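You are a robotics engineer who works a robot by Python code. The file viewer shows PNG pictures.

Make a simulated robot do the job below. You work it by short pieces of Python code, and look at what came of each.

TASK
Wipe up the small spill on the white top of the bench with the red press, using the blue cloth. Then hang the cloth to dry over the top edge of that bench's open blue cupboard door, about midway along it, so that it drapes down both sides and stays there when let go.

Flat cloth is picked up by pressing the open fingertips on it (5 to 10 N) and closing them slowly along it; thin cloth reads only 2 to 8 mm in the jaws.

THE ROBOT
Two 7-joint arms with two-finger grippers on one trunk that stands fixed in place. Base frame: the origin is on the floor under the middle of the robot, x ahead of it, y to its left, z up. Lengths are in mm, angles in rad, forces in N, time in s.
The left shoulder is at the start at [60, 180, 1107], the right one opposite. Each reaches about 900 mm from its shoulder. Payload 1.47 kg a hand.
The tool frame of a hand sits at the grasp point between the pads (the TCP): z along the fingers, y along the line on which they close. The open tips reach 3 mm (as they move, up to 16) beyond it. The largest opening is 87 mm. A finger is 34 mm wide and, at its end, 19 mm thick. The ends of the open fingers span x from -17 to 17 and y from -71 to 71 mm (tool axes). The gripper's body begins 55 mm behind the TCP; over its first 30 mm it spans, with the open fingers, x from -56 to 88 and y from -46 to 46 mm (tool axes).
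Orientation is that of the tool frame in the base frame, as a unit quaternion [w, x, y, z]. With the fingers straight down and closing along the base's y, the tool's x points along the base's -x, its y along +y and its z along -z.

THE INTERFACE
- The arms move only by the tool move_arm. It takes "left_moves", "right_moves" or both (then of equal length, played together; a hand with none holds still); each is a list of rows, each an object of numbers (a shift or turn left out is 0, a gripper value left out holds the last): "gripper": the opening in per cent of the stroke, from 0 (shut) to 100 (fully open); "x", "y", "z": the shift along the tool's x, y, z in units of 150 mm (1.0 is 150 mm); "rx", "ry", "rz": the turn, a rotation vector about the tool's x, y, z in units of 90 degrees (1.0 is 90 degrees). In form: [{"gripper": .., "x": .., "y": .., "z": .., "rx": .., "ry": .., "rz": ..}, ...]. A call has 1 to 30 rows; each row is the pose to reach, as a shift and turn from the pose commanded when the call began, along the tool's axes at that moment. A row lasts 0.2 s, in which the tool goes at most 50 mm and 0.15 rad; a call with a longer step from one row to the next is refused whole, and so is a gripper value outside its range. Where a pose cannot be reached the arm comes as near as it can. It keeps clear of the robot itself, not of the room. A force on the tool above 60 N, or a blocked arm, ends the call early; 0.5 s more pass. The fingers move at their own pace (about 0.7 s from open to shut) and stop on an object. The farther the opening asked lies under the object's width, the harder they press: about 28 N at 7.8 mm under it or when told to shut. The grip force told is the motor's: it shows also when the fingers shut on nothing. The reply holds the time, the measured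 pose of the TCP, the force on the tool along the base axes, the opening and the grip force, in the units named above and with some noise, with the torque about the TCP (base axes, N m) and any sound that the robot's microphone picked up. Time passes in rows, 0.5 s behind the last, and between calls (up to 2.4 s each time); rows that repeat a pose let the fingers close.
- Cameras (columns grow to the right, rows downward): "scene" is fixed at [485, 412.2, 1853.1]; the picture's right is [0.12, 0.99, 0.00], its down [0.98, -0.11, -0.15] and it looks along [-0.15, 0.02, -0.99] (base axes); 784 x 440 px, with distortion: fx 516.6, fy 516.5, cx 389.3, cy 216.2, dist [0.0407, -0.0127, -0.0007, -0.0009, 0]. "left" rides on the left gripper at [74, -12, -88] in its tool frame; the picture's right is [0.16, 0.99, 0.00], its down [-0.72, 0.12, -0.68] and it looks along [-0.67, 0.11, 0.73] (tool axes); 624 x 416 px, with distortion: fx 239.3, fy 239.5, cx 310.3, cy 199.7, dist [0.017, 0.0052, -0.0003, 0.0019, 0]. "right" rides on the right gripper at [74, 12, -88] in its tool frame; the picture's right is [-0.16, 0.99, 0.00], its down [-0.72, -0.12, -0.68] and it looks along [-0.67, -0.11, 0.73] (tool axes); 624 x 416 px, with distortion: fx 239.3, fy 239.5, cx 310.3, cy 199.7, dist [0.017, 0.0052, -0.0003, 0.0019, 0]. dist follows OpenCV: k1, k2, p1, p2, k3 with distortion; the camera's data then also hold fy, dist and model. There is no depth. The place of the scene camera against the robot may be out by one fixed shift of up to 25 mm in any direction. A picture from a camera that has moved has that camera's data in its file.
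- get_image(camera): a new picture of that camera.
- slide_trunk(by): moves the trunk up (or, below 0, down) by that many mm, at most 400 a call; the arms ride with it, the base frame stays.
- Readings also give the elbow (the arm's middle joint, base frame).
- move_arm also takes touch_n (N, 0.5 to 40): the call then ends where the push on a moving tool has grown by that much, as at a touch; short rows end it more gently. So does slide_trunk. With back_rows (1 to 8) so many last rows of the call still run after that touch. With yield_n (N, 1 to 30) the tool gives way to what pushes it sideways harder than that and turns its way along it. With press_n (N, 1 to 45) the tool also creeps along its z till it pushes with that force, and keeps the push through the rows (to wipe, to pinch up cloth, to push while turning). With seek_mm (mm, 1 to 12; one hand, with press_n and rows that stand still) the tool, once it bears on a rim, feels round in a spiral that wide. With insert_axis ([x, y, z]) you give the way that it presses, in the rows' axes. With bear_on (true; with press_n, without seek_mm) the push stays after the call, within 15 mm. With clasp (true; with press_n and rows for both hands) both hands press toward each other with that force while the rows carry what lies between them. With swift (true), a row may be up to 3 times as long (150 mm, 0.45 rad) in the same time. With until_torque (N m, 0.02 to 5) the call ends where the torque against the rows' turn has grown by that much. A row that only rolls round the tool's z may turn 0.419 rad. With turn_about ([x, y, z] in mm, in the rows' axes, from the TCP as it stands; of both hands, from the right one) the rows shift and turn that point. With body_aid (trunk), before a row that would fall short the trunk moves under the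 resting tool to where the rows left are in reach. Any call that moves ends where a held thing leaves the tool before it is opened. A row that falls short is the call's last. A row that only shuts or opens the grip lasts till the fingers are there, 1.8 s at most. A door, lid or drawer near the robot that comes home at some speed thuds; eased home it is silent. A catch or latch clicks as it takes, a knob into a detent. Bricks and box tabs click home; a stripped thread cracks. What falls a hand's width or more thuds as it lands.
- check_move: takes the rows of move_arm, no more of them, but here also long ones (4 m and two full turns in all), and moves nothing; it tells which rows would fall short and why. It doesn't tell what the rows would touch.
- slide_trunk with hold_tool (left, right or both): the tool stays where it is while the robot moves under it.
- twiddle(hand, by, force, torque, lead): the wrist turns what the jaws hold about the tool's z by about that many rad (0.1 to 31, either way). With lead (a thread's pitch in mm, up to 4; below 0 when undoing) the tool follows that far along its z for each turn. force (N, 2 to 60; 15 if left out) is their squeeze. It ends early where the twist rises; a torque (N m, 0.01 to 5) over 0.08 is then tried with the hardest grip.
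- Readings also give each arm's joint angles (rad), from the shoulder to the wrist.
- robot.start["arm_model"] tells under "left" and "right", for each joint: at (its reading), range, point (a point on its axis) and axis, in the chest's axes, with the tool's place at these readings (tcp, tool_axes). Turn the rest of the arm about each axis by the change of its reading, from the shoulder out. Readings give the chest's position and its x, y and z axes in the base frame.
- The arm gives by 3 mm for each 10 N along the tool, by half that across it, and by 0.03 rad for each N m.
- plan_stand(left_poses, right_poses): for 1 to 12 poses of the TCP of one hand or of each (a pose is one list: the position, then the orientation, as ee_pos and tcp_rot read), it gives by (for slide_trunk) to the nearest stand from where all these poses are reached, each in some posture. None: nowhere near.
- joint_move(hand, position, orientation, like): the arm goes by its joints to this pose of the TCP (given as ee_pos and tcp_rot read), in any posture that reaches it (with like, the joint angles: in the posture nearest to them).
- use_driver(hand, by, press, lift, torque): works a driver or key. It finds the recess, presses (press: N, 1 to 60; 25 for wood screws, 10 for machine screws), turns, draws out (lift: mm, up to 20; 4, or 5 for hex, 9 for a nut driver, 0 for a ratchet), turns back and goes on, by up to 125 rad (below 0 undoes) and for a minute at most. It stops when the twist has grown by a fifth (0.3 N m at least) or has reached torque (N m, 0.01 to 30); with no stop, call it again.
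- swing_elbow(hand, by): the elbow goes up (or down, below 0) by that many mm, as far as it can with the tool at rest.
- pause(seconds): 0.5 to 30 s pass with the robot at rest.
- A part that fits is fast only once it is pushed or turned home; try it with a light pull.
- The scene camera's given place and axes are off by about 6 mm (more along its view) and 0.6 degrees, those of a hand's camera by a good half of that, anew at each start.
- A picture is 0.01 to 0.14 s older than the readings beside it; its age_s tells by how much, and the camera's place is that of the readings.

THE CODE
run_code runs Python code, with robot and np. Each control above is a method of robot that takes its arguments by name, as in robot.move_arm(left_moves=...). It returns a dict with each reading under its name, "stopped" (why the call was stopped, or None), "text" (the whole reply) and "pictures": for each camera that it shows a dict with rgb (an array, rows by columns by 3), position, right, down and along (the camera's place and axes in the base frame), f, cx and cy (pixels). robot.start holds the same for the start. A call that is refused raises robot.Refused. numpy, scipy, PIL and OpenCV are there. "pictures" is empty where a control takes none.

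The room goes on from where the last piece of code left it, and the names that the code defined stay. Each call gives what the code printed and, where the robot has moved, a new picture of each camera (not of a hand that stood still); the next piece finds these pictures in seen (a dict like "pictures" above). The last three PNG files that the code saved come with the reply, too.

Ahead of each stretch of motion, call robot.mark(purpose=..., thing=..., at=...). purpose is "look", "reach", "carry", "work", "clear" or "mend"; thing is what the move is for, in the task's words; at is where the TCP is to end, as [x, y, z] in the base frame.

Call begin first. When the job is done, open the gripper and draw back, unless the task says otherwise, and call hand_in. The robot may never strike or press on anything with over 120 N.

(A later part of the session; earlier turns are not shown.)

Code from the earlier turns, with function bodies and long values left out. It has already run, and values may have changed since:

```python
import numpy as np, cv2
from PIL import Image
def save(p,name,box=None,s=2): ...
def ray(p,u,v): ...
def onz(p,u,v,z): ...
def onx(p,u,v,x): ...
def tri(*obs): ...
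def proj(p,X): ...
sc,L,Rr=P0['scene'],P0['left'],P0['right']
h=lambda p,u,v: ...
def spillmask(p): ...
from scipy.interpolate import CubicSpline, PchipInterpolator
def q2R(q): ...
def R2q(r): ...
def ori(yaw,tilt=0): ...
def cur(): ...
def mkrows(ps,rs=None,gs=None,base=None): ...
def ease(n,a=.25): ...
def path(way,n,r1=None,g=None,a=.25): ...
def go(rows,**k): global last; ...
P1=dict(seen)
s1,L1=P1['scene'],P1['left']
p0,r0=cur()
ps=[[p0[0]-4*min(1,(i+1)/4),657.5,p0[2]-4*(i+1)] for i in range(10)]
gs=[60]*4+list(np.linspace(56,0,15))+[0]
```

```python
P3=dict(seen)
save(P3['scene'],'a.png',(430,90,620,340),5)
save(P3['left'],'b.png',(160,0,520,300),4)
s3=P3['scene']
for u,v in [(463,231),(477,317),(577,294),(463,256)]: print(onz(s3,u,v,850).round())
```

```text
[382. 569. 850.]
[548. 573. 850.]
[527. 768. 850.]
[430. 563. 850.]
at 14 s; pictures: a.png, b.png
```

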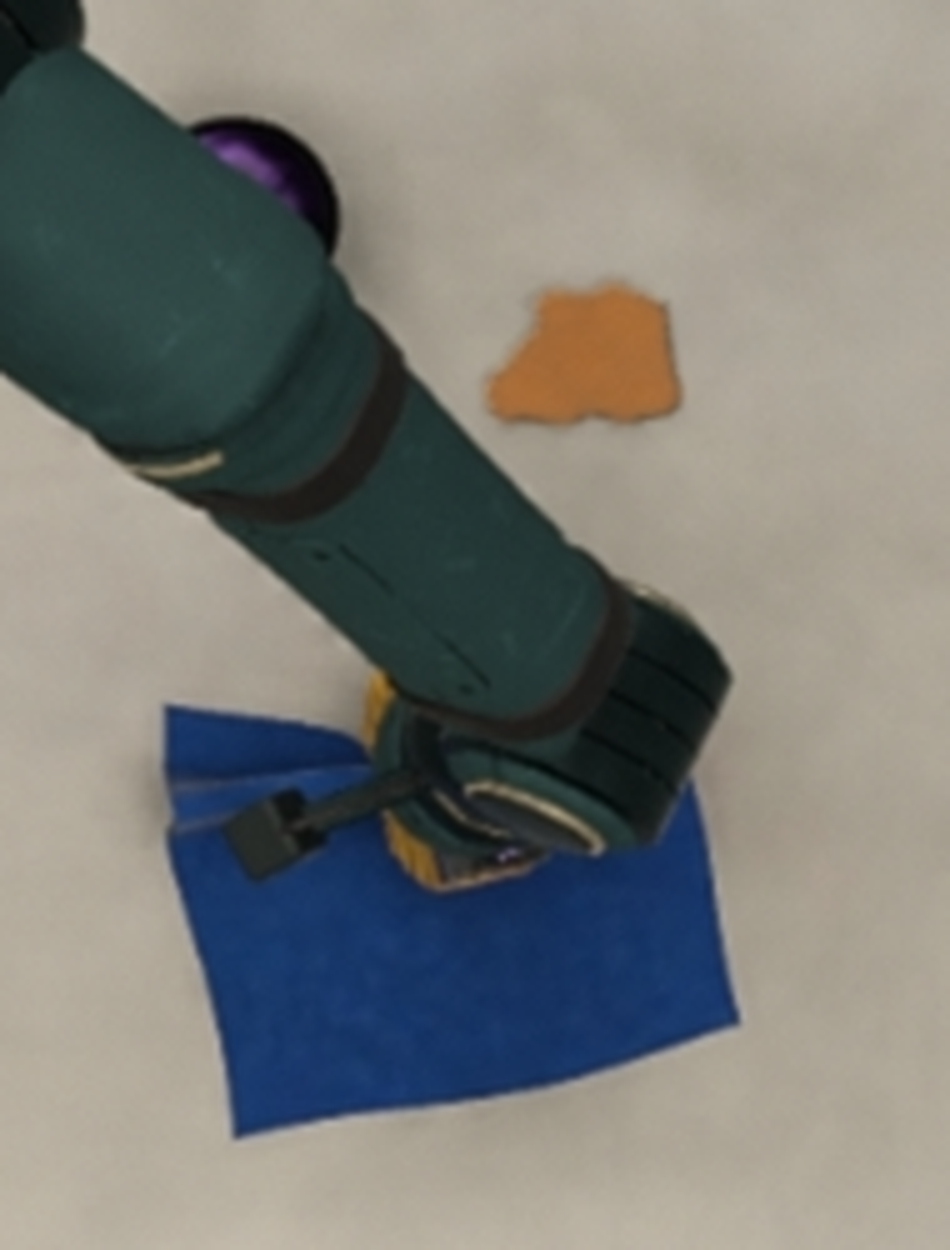

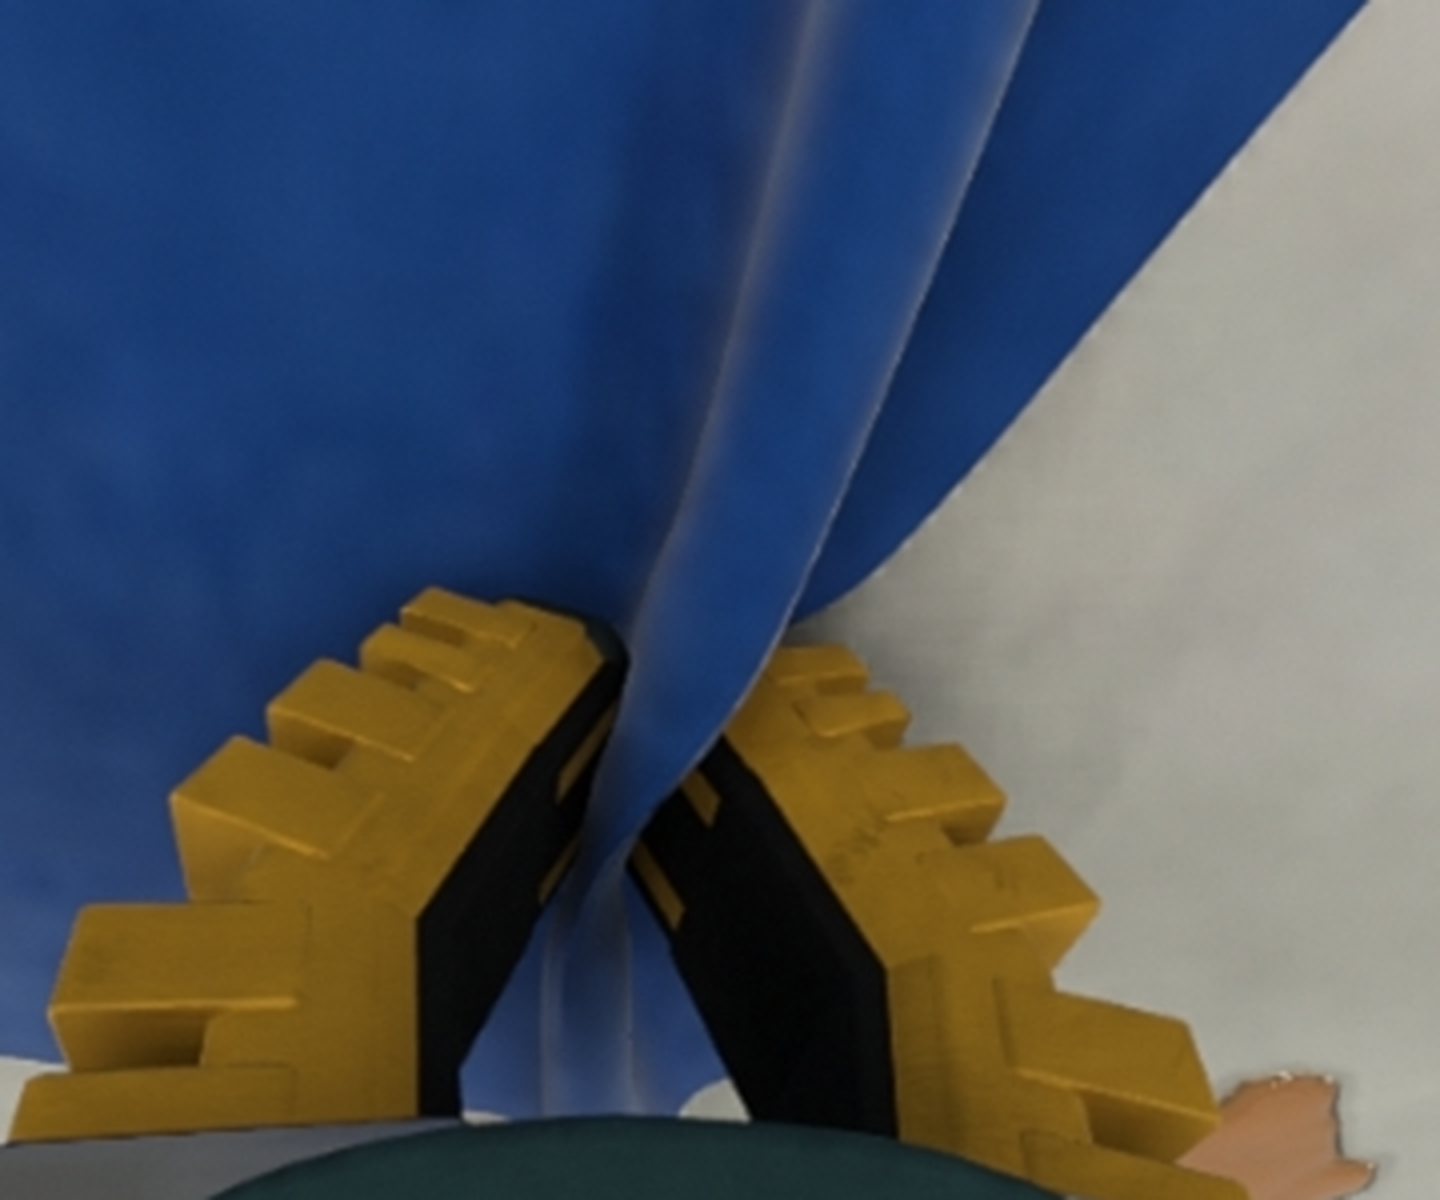

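```python
robot.mark(purpose='carry',thing='blue cloth',at=[312,785,869])
rows=path([[400,680,888],[335,762,888],[312,785,869]],11,ori(115))
go(rows);
save(seen['scene'],'a.png',(430,90,660,340),4)
```

```text
t: 16.4
left_ee_pos: [311.3, 782.8, 867.2]
left_tcp_rot: [0.003, 0.845, -0.534, -0.005]
left_force: [-0.2, -0.2, 1.1]
left_ft_torque: [-0.03, -0.01, -0.02]
left_width: 0.0
left_grasp_force: 22.1
left_joint angles: [0.981, 0.892, -0.403, 0.953, 0.201, 1.016, 0.749]
left_elbow: [218.7, 497.1, 1209.4]
left joints allow a turn about the tool's z of: [4.189, -2.443]
trunk travel left (down, up): [-107.0, 123.0]
chest position: [28.9, 0.0, 1108.5]
at 16 s; pictures: scene, left, a.png
```

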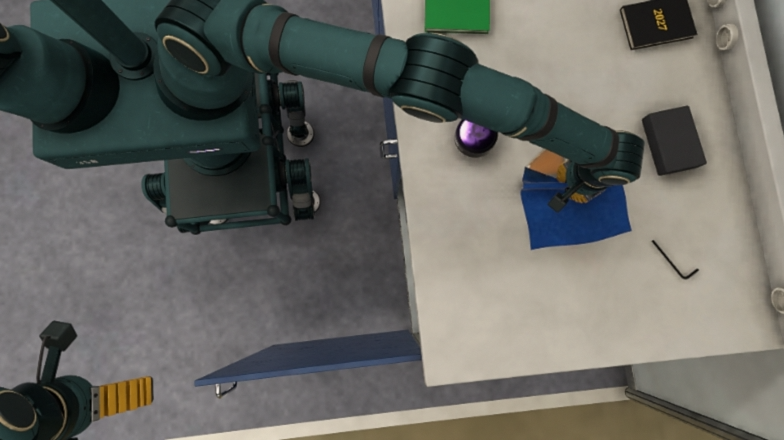

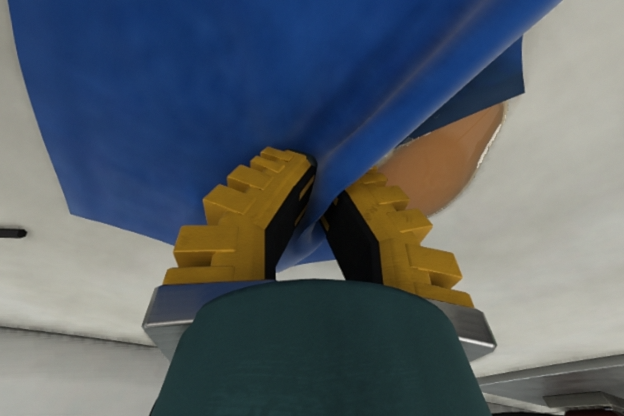

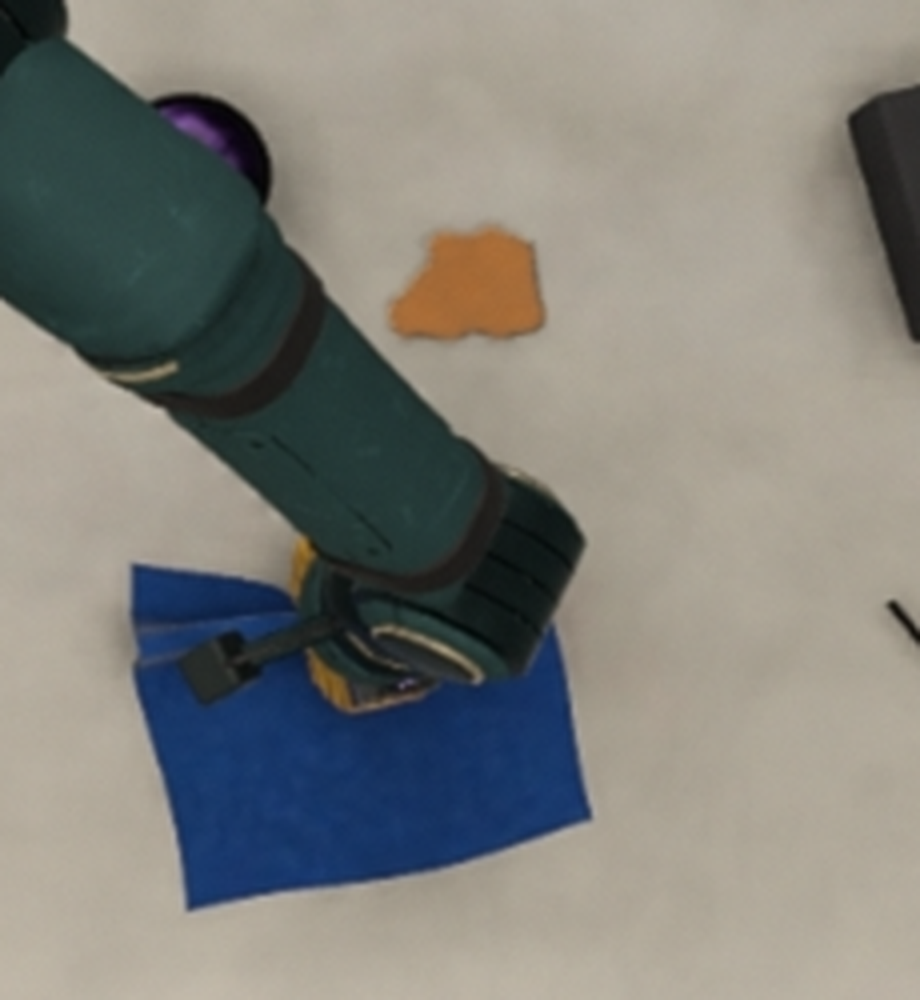

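```python
P4=dict(seen); s4,L4=P4['scene'],P4['left']
save(s4,'a.png',(440,100,650,260),6)
save(L4,'b.png',None,2)
for u,v in [(525,167),(521,191),(531,249),(631,230),(476,157),(455,136),(498,135)]: print(onz(s4,u,v,850).round())
for u,v in [(524,93),(505,102),(497,140),(470,183),(430,214),(70,213)]: print('L',onz(L4,u,v,851).round())
```

```text
[269. 709. 850.]
[316. 694. 850.]
[432. 695. 850.]
[417. 893. 850.]
[237. 615. 850.]
[190. 579. 850.]
[198. 665. 850.]
L [259. 699. 851.]
L [261. 706. 851.]
L [246. 717. 851.]
L [231. 739. 851.]
L [228. 768. 851.]
L [415. 892. 851.]
at 16 s; pictures: a.png, b.png
```

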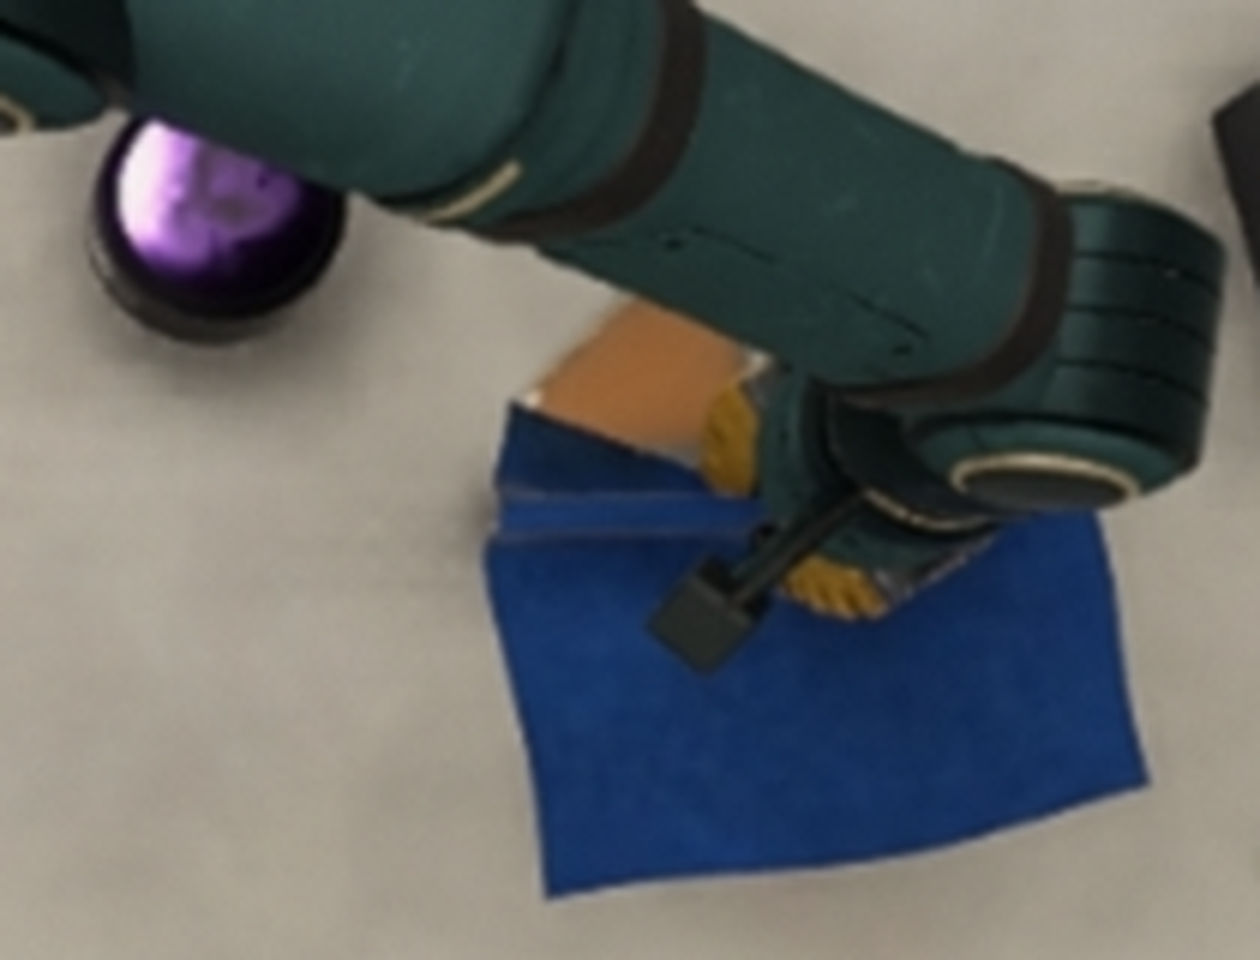

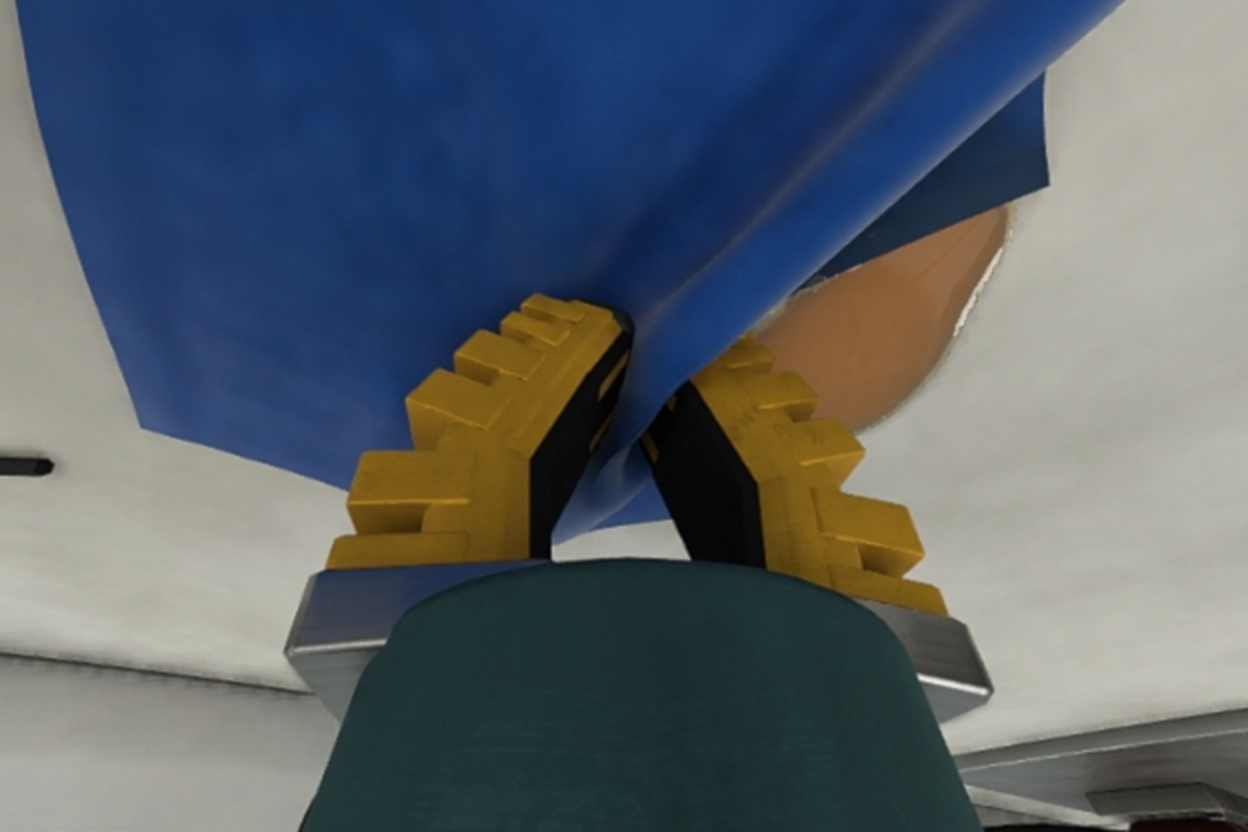

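```python
def flat(way,n,a=.08):
    p0,r0=cur(); W=np.array([p0[:2]]+list(way),float)
    s=np.r_[0,np.cumsum(np.linalg.norm(np.diff(W,axis=0),axis=1))]
    f=CubicSpline(s,W,bc_type='natural'); D=f(ease(n,a)*s[-1])
    rows=mkrows([[x,y,p0[2]] for x,y in D])
    for r in rows: r['z']=0.0
    return rows,D
rows,D=flat([[298,765],[284,742],[276,765],[268,788],[259,770],[250,755],[241,770],[231,784],[215,770],[198,768]],30)
print(D.round())
robot.mark(purpose='work',thing='small spill',at=[198,768,865])
go(rows,press_n=5);
```

```text
[[310. 782.]
 [308. 779.]
 [303. 773.]
 [299. 766.]
 [294. 757.]
 [290. 749.]
 [286. 743.]
 [283. 742.]
 [280. 747.]
 [278. 755.]
 [276. 766.]
 [274. 776.]
 [271. 784.]
 [268. 788.]
 [265. 785.]
 [262. 778.]
 [258. 768.]
 [254. 759.]
 [251. 755.]
 [247. 758.]
 [243. 766.]
 [239. 775.]
 [234. 782.]
 [230. 784.]
 [225. 780.]
 [219. 773.]
 [212. 769.]
 [204. 767.]
 [200. 768.]
 [198. 768.]]
t: 22.9
left_ee_pos: [200.2, 768.7, 866.4]
left_tcp_rot: [0.002, 0.845, -0.534, -0.005]
left_force: [1.7, 0.4, 4.6]
left_ft_torque: [-0.05, -0.05, -0.03]
left_width: 0.0
left_grasp_force: 22.9
left_joint angles: [1.103, 0.73, -0.384, 1.274, 0.227, 0.84, 0.543]
left_elbow: [171.1, 495.1, 1255.1]
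left joints allow a turn about the tool's z of: [4.189, -2.793]
trunk travel left (down, up): [-107.0, 123.0]
chest position: [28.9, -0.2, 1108.5]
at 23 s; pictures: scene, left
```

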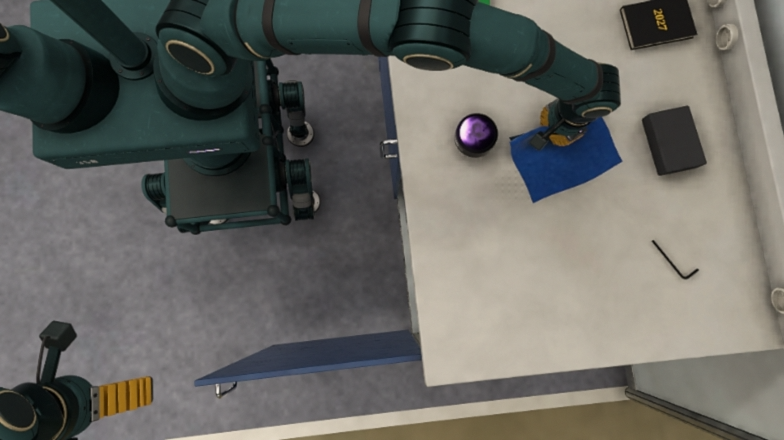

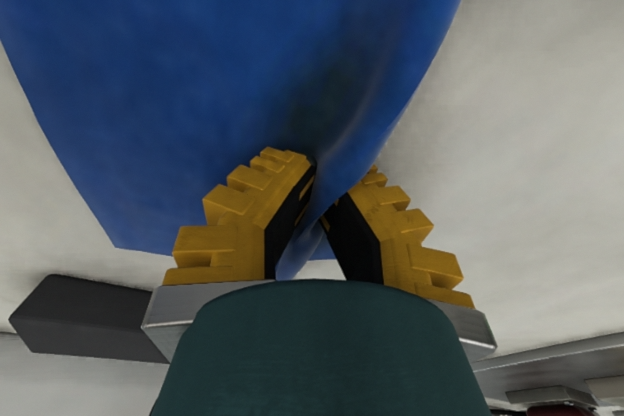

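```python
P5=dict(seen); s5,L5=P5['scene'],P5['left']
save(s5,'a.png',(440,70,650,230),6)
save(L5,'b.png',None,2)
for u,v in [(510,138),(533,202),(622,161),(603,118)]: print(onz(s5,u,v,850).round())
```

```text
[207. 688. 850.]
[341. 714. 850.]
[280. 900. 850.]
[188. 879. 850.]
at 23 s; pictures: a.png, b.png
```

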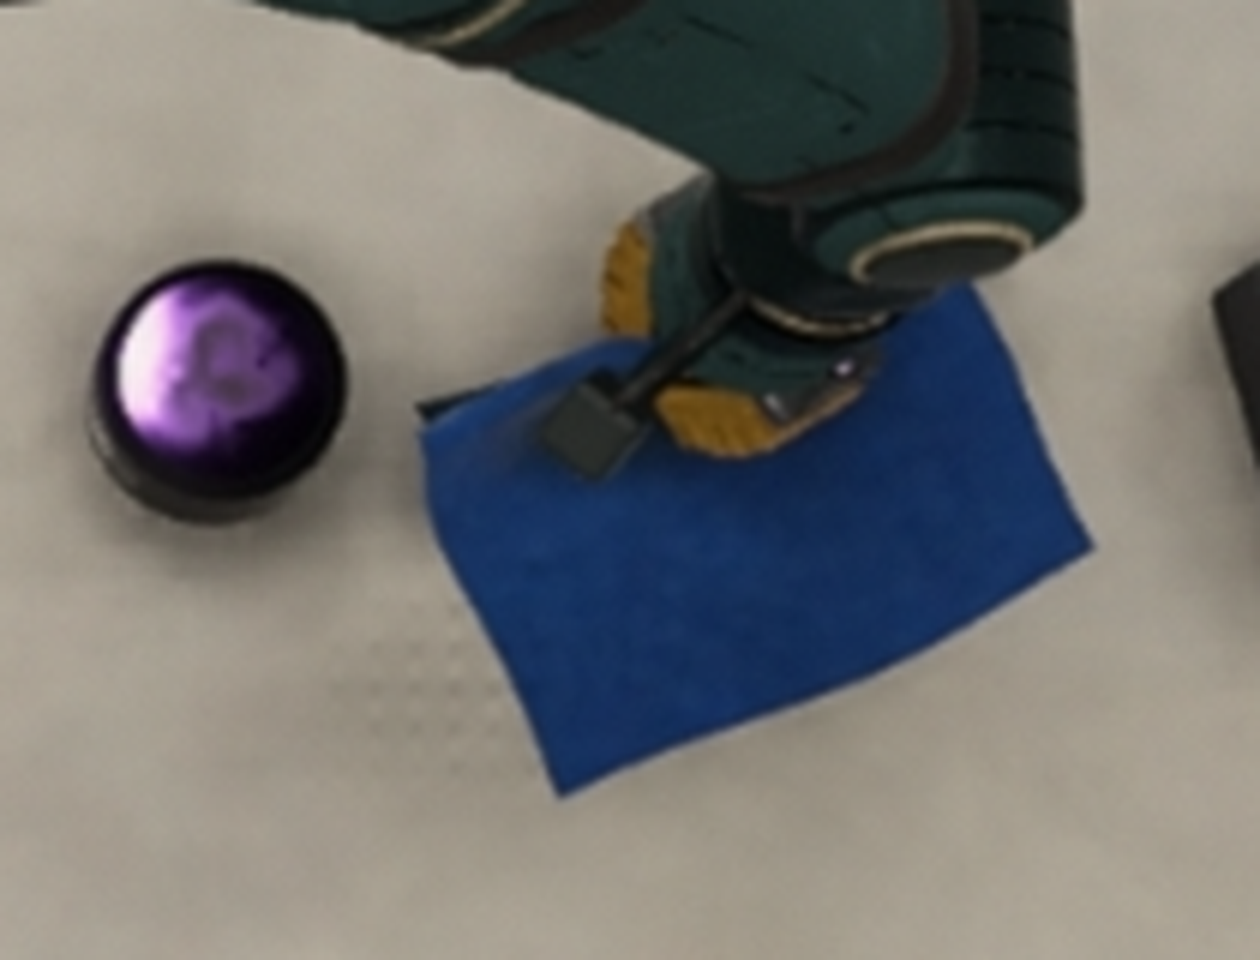

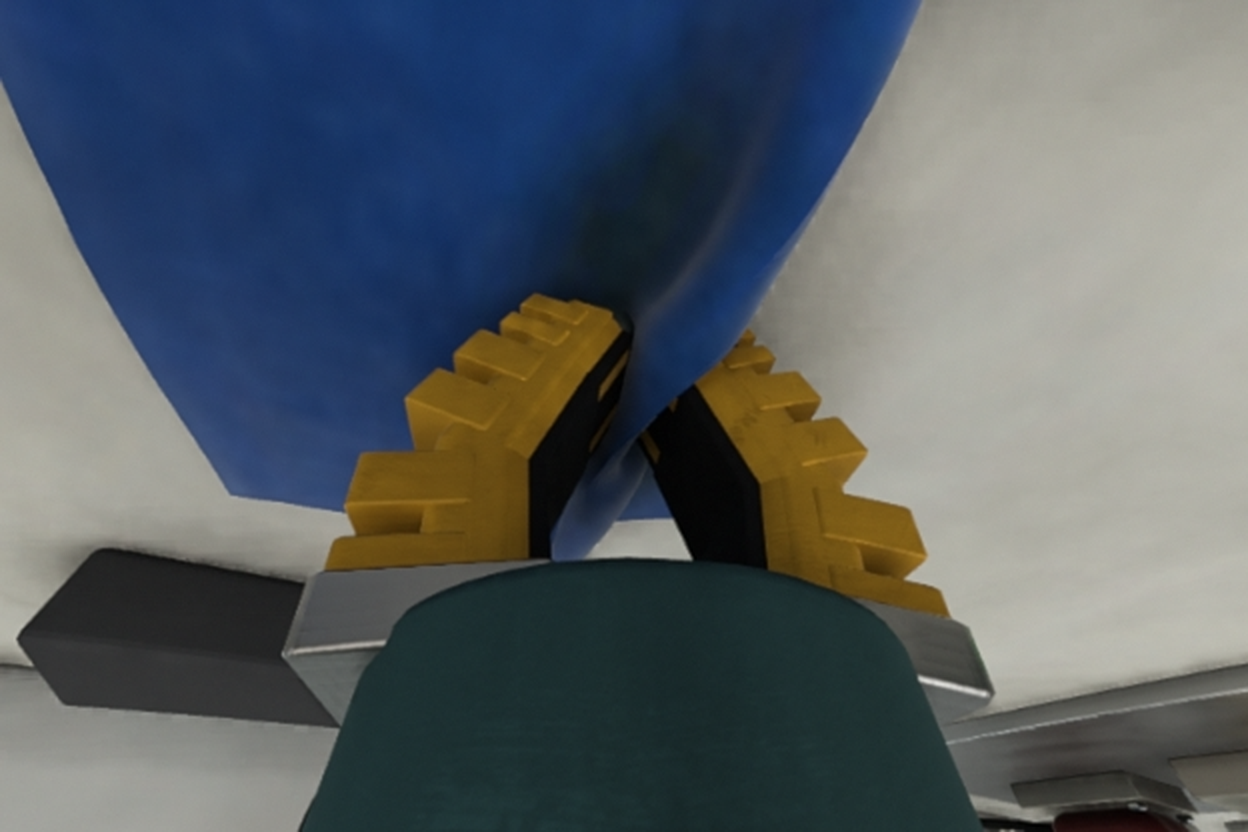

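```python
robot.mark(purpose='carry',thing='blue cloth',at=[205,772,1050])
go(path([[205,772,1050]],10,ori(108),a=.35));
```

```text
t: 25.7
left_ee_pos: [202.8, 772.2, 1046.5]
left_tcp_rot: [0.0, 0.809, -0.588, -0.001]
left_force: [-0.2, -0.4, 0.0]
left_ft_torque: [0.01, 0.02, 0.0]
left_width: 0.0
left_grasp_force: 21.6
left_joint angles: [1.04, 0.476, -0.417, 1.183, 0.131, 1.171, 0.471]
left_elbow: [147.8, 452.0, 1336.3]
left joints allow a turn about the tool's z of: [3.665, -2.793]
trunk travel left (down, up): [-107.0, 123.0]
chest position: [29.4, 1.0, 1106.9]
at 26 s; pictures: scene, left
```

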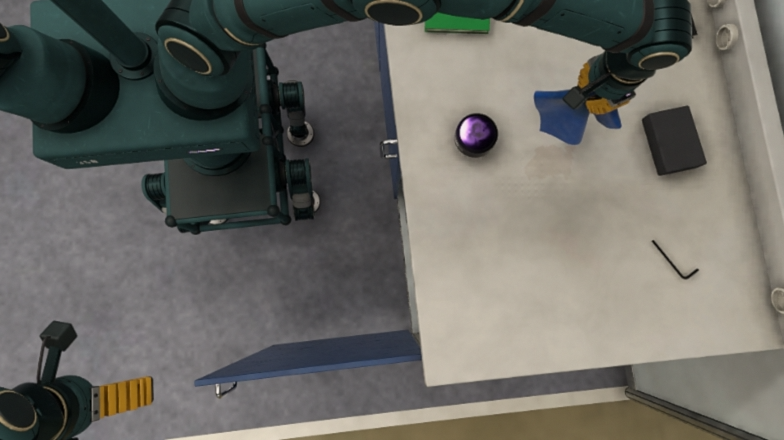

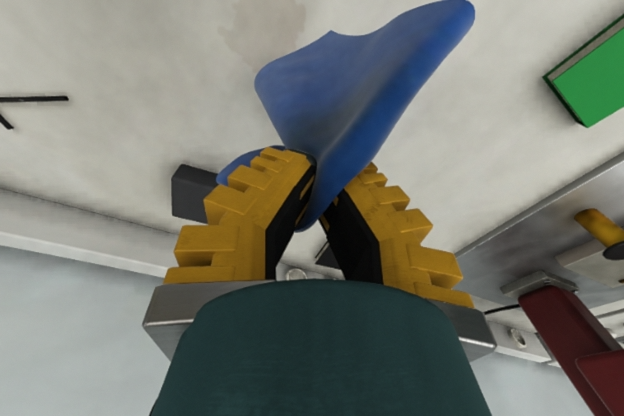

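```python
P6=dict(seen); s6,L6=P6['scene'],P6['left']
save(s6,'a.png',(440,50,680,230),6)
save(L6,'b.png',None,2)
```

```text
at 26 s; pictures: a.png, b.png
```

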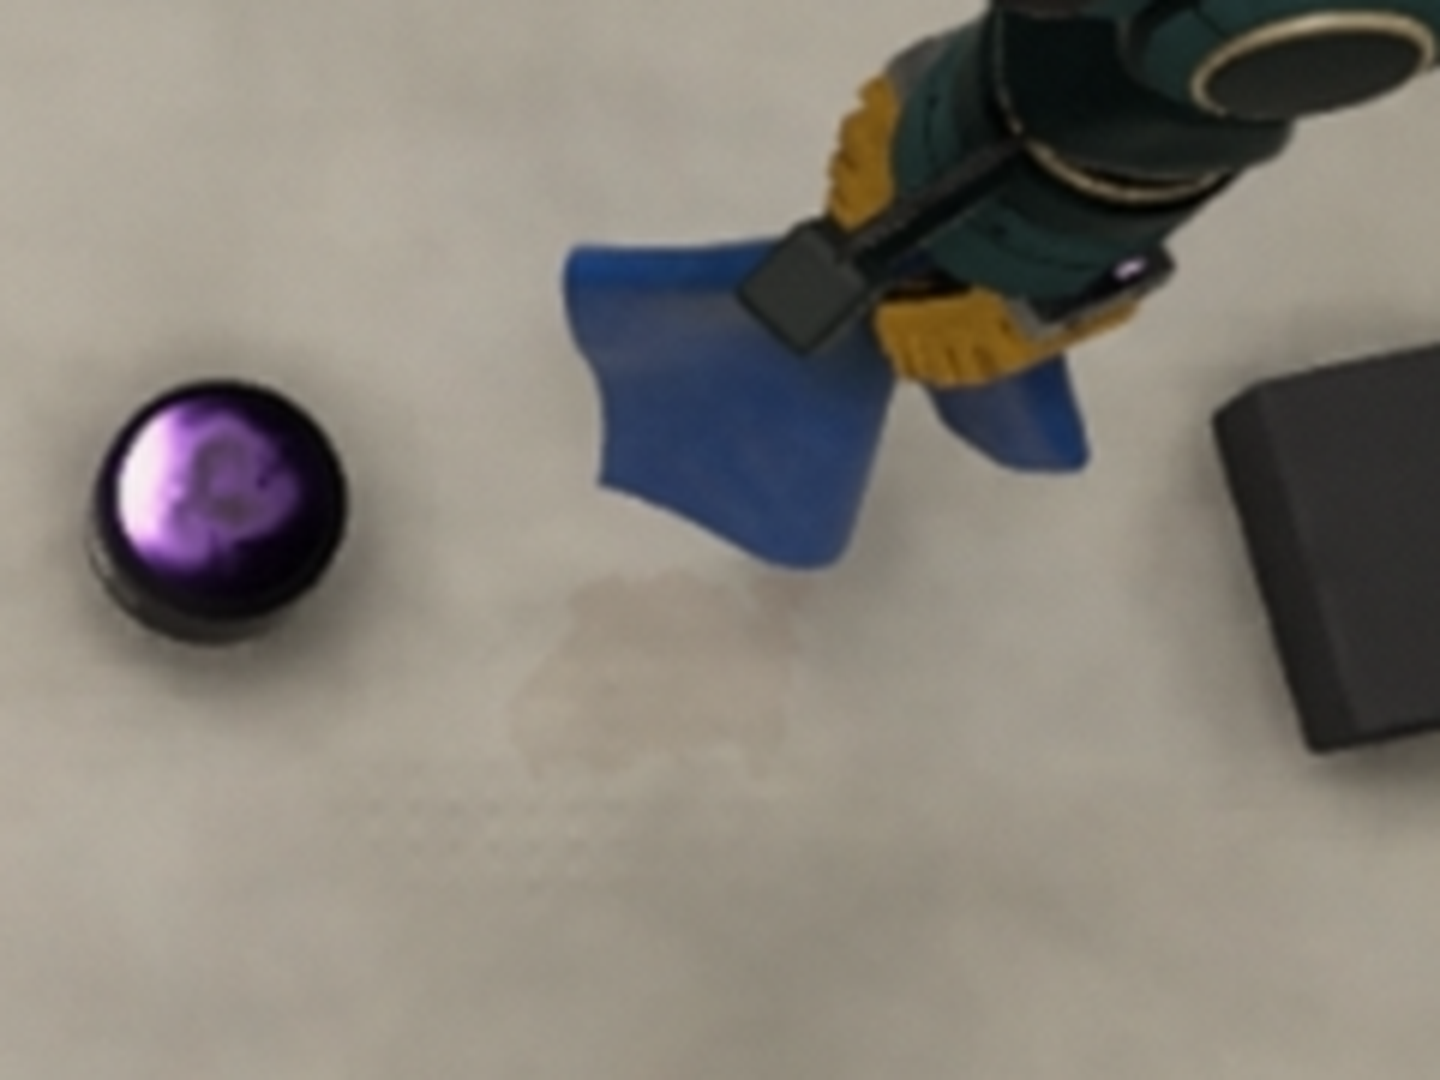

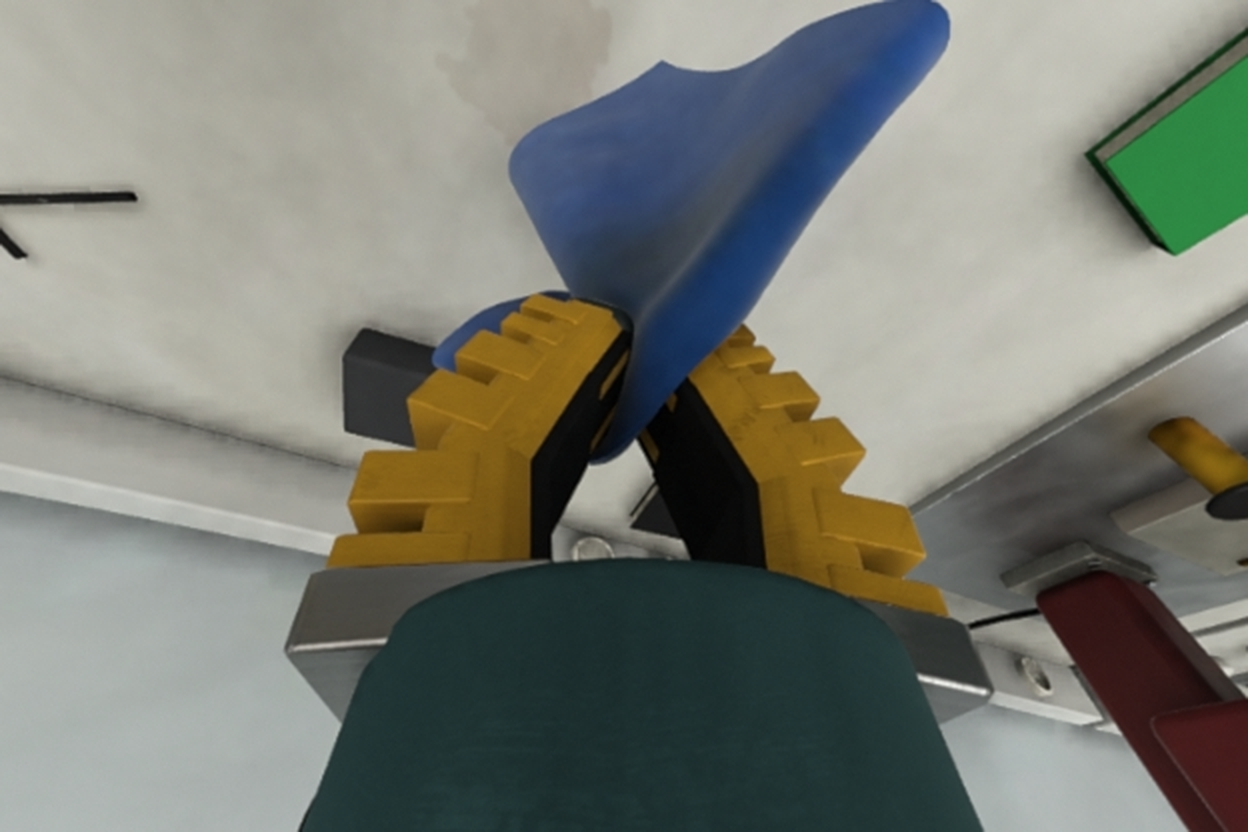

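```python
def avg(cam,n=6):
    ps=[robot.get_image(camera=cam)['pictures'][cam] for _ in range(n)]
    p=dict(ps[-1]); p['f32']=np.mean([q['rgb'].astype(np.float32) for q in ps],0); p['rgb']=p['f32'].round().astype(np.uint8); return p
def tint(p,box,name,s=6,lo=-.01,hi=.08):
    a=cv2.GaussianBlur(p.get('f32',p['rgb'].astype(np.float32)),(0,0),.8)+1
    t=np.log(a[...,0]/a[...,2])[box[1]:box[3],box[0]:box[2]]; t=t-np.median(t)
    im=cv2.applyColorMap((np.clip((t-lo)/(hi-lo),0,1)*255).astype(np.uint8),cv2.COLORMAP_INFERNO)
    cv2.imwrite(name,cv2.resize(im,None,fx=s,fy=s,interpolation=cv2.INTER_CUBIC)); return t
sa=avg('scene',3); La=avg('left',3)
print('orig',sc['rgb'][155:168,540:558].mean((0,1)),sc['rgb'][155:168,575:590].mean((0,1)))
print('first',s6['rgb'][150:168,538:558].mean((0,1)),s6['rgb'][155:168,580:590].mean((0,1)))
print('now',sa['f32'][150:168,538:558].mean((0,1)),sa['f32'][155:168,580:590].mean((0,1)))
t=tint(sa,(490,110,620,210),'a.png',8); t2=tint(La,(160,0,400,120),'b.png',5)
for u,v in [(525,168),(536,148),(553,145),(572,150),(570,172),(530,178)]: print(onz(sa,u,v,850).round())
save(La,'c.png',(160,0,480,160),4)
```

```text
orig [165.28205128 105.92735043  54.73076923] [172.44615385 165.71794872 153.07179487]
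first [156.37222222 145.81666667 130.70555556] [149.74615385 143.42307692 131.02307692]
now [156.7833 147.2111 132.4574] [151.5564  145.359   132.61536]
[271. 708. 850.]
[233. 736. 850.]
[231. 771. 850.]
[246. 807. 850.]
[290. 795. 850.]
[292. 715. 850.]
at 29 s; pictures: a.png, b.png, c.png
```

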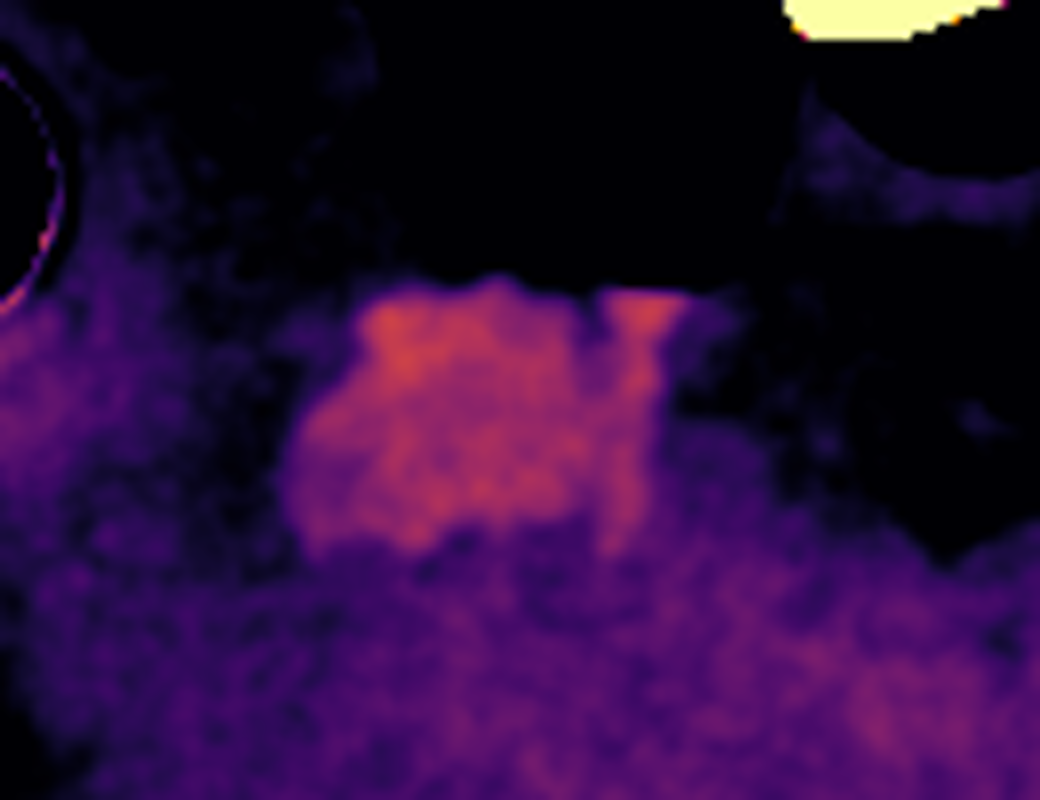

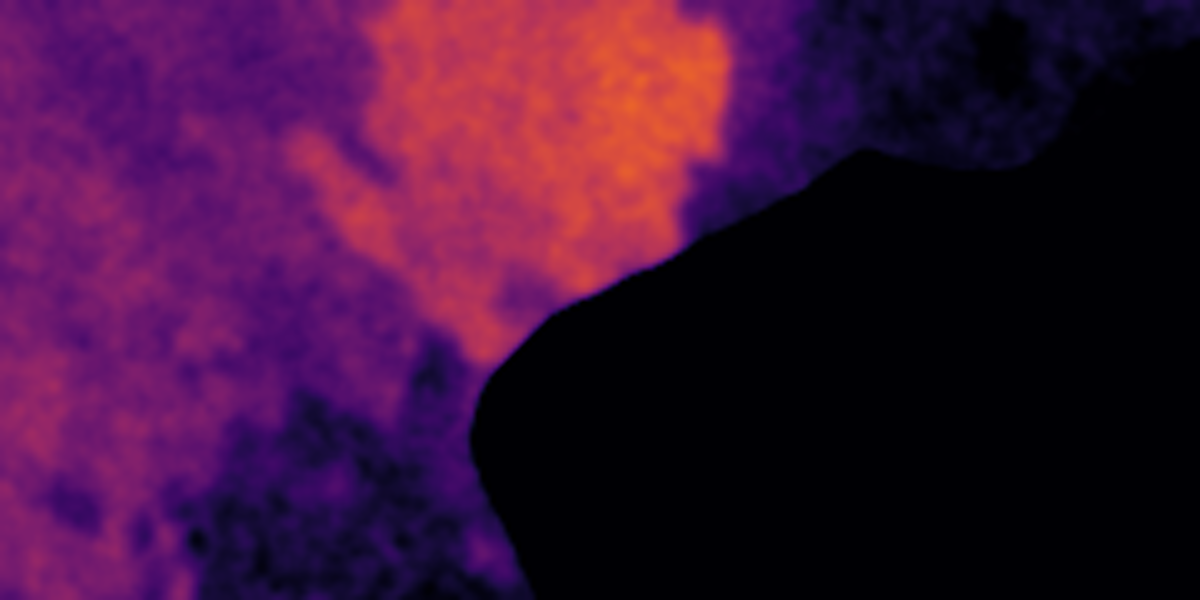

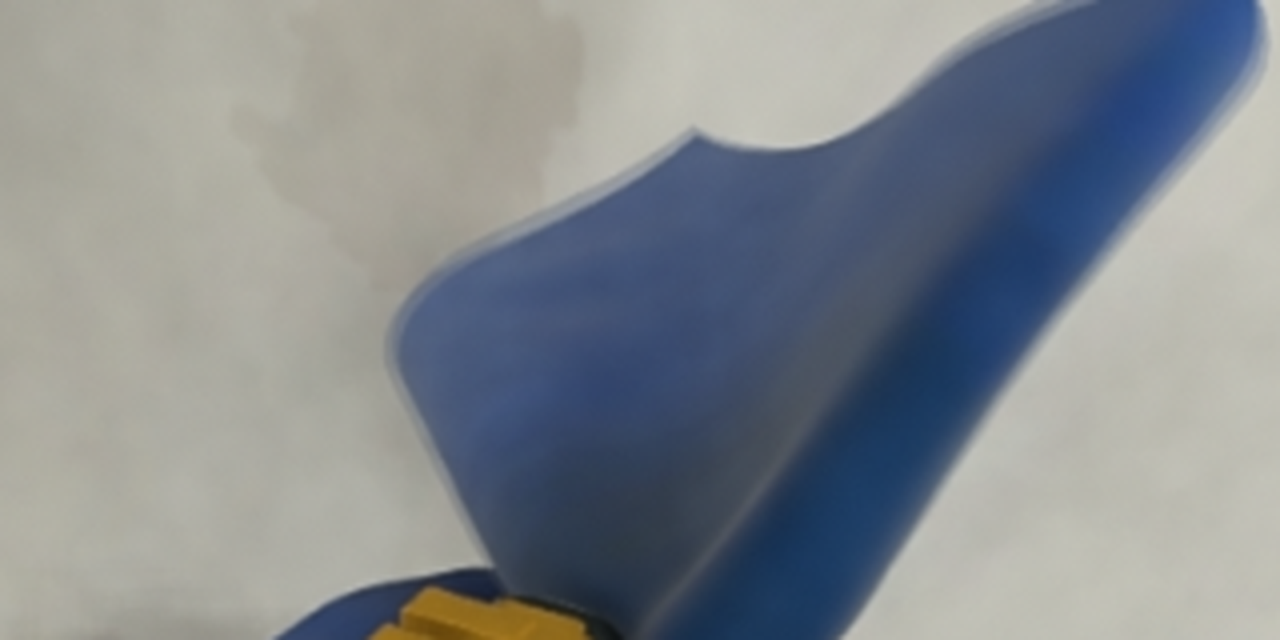

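```python
def tt(a):
    a=a.astype(float); f=lambda b:np.log(b[...,0].mean()/b[...,2].mean())
    return round(f(a[150:168,538:558]),4),round(f(a[155:168,580:590]),4),round(f(a[150:160,508:520]),4),round(f(a[185:200,538:558]),4)
print(tt(s6['rgb']),tt(sa['f32']))
for i in range(8):
    r=robot.get_image(camera='scene'); print(r.get('t'),tt(r['pictures']['scene']['rgb']))
save(r['pictures']['scene'],'a.png',(440,50,680,230),6)
```

```text
(np.float64(0.1793), np.float64(0.1336), np.float64(0.1385), np.float64(0.1495)) (np.float64(0.1686), np.float64(0.1335), np.float64(0.1381), np.float64(0.1503))
None (np.float64(0.1603), np.float64(0.1318), np.float64(0.1383), np.float64(0.1506))
None (np.float64(0.1598), np.float64(0.1316), np.float64(0.1362), np.float64(0.1502))
None (np.float64(0.1602), np.float64(0.1324), np.float64(0.1382), np.float64(0.1503))
None (np.float64(0.1597), np.float64(0.1328), np.float64(0.1381), np.float64(0.1487))
None (np.float64(0.1586), np.float64(0.1316), np.float64(0.1374), np.float64(0.1495))
None (np.float64(0.1573), np.float64(0.1313), np.float64(0.1401), np.float64(0.1502))
None (np.float64(0.1594), np.float64(0.1327), np.float64(0.1394), np.float64(0.1509))
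None (np.float64(0.1577), np.float64(0.1326), np.float64(0.137), np.float64(0.1499))
at 32 s; pictures: a.png
```

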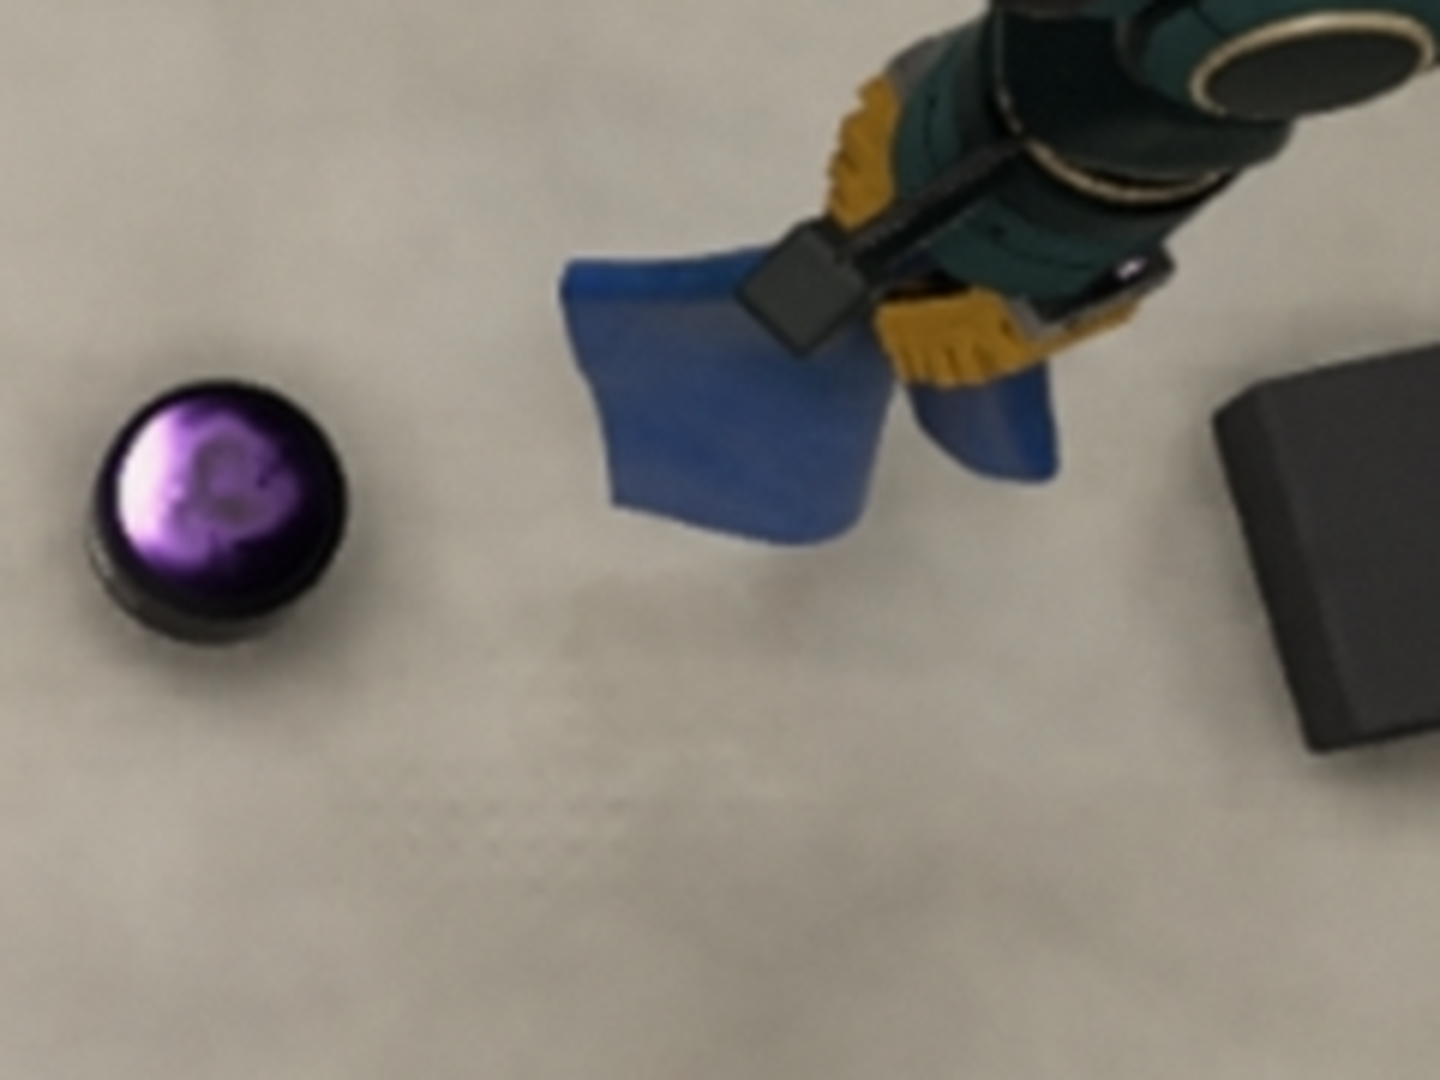

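```python
s7=robot.get_image(camera='scene')['pictures']['scene']; L7=robot.get_image(camera='left')['pictures']['left']
def ortho(p,x0,x1,y0,y1,z=850,s=2):
    xs=np.arange(x0,x1,1/s); ys=np.arange(y0,y1,1/s); X,Y=np.meshgrid(xs,ys,indexing='ij')
    uv=proj(p,np.stack([X.ravel(),Y.ravel(),np.full(X.size,z)],1)).astype(np.float32).reshape(*X.shape,2)
    return cv2.remap(p['rgb'],uv[...,0],uv[...,1],cv2.INTER_CUBIC)
Image.fromarray(np.hstack([ortho(s7,100,400,620,920),ortho(L7,100,400,620,920)])).save('a.png')
save(L7,'b.png',None,2)
c=lambda u,v:(s6,440+u/6-.5,50+v/6-.5)
print(tri(c(600,485),h(L6,662,61)),tri(c(815,565),h(L6,511,160)),tri(c(570,255),h(L6,940,8)),tri(c(1085,465),h(L6,433,358)))
rows=path([[400,620,1055],[600,370,1050],[690,250,1020]],22,ori(95))
print(robot.check_move(left_moves=rows)['text'])
```

```text
(array([212. , 726.9, 909.7]), [np.float64(3.6), np.float64(3.6)]) (array([250. , 786.1, 915.3]), [np.float64(2.7), np.float64(2.7)]) (array([ 187.1,  688. , 1035.7]), [np.float64(1.6), np.float64(1.6)]) (array([249.3, 839.7, 988.8]), [np.float64(1.0), np.float64(1.0)])
every row is in reach
at 36 s; pictures: scene, a.png, b.png
```

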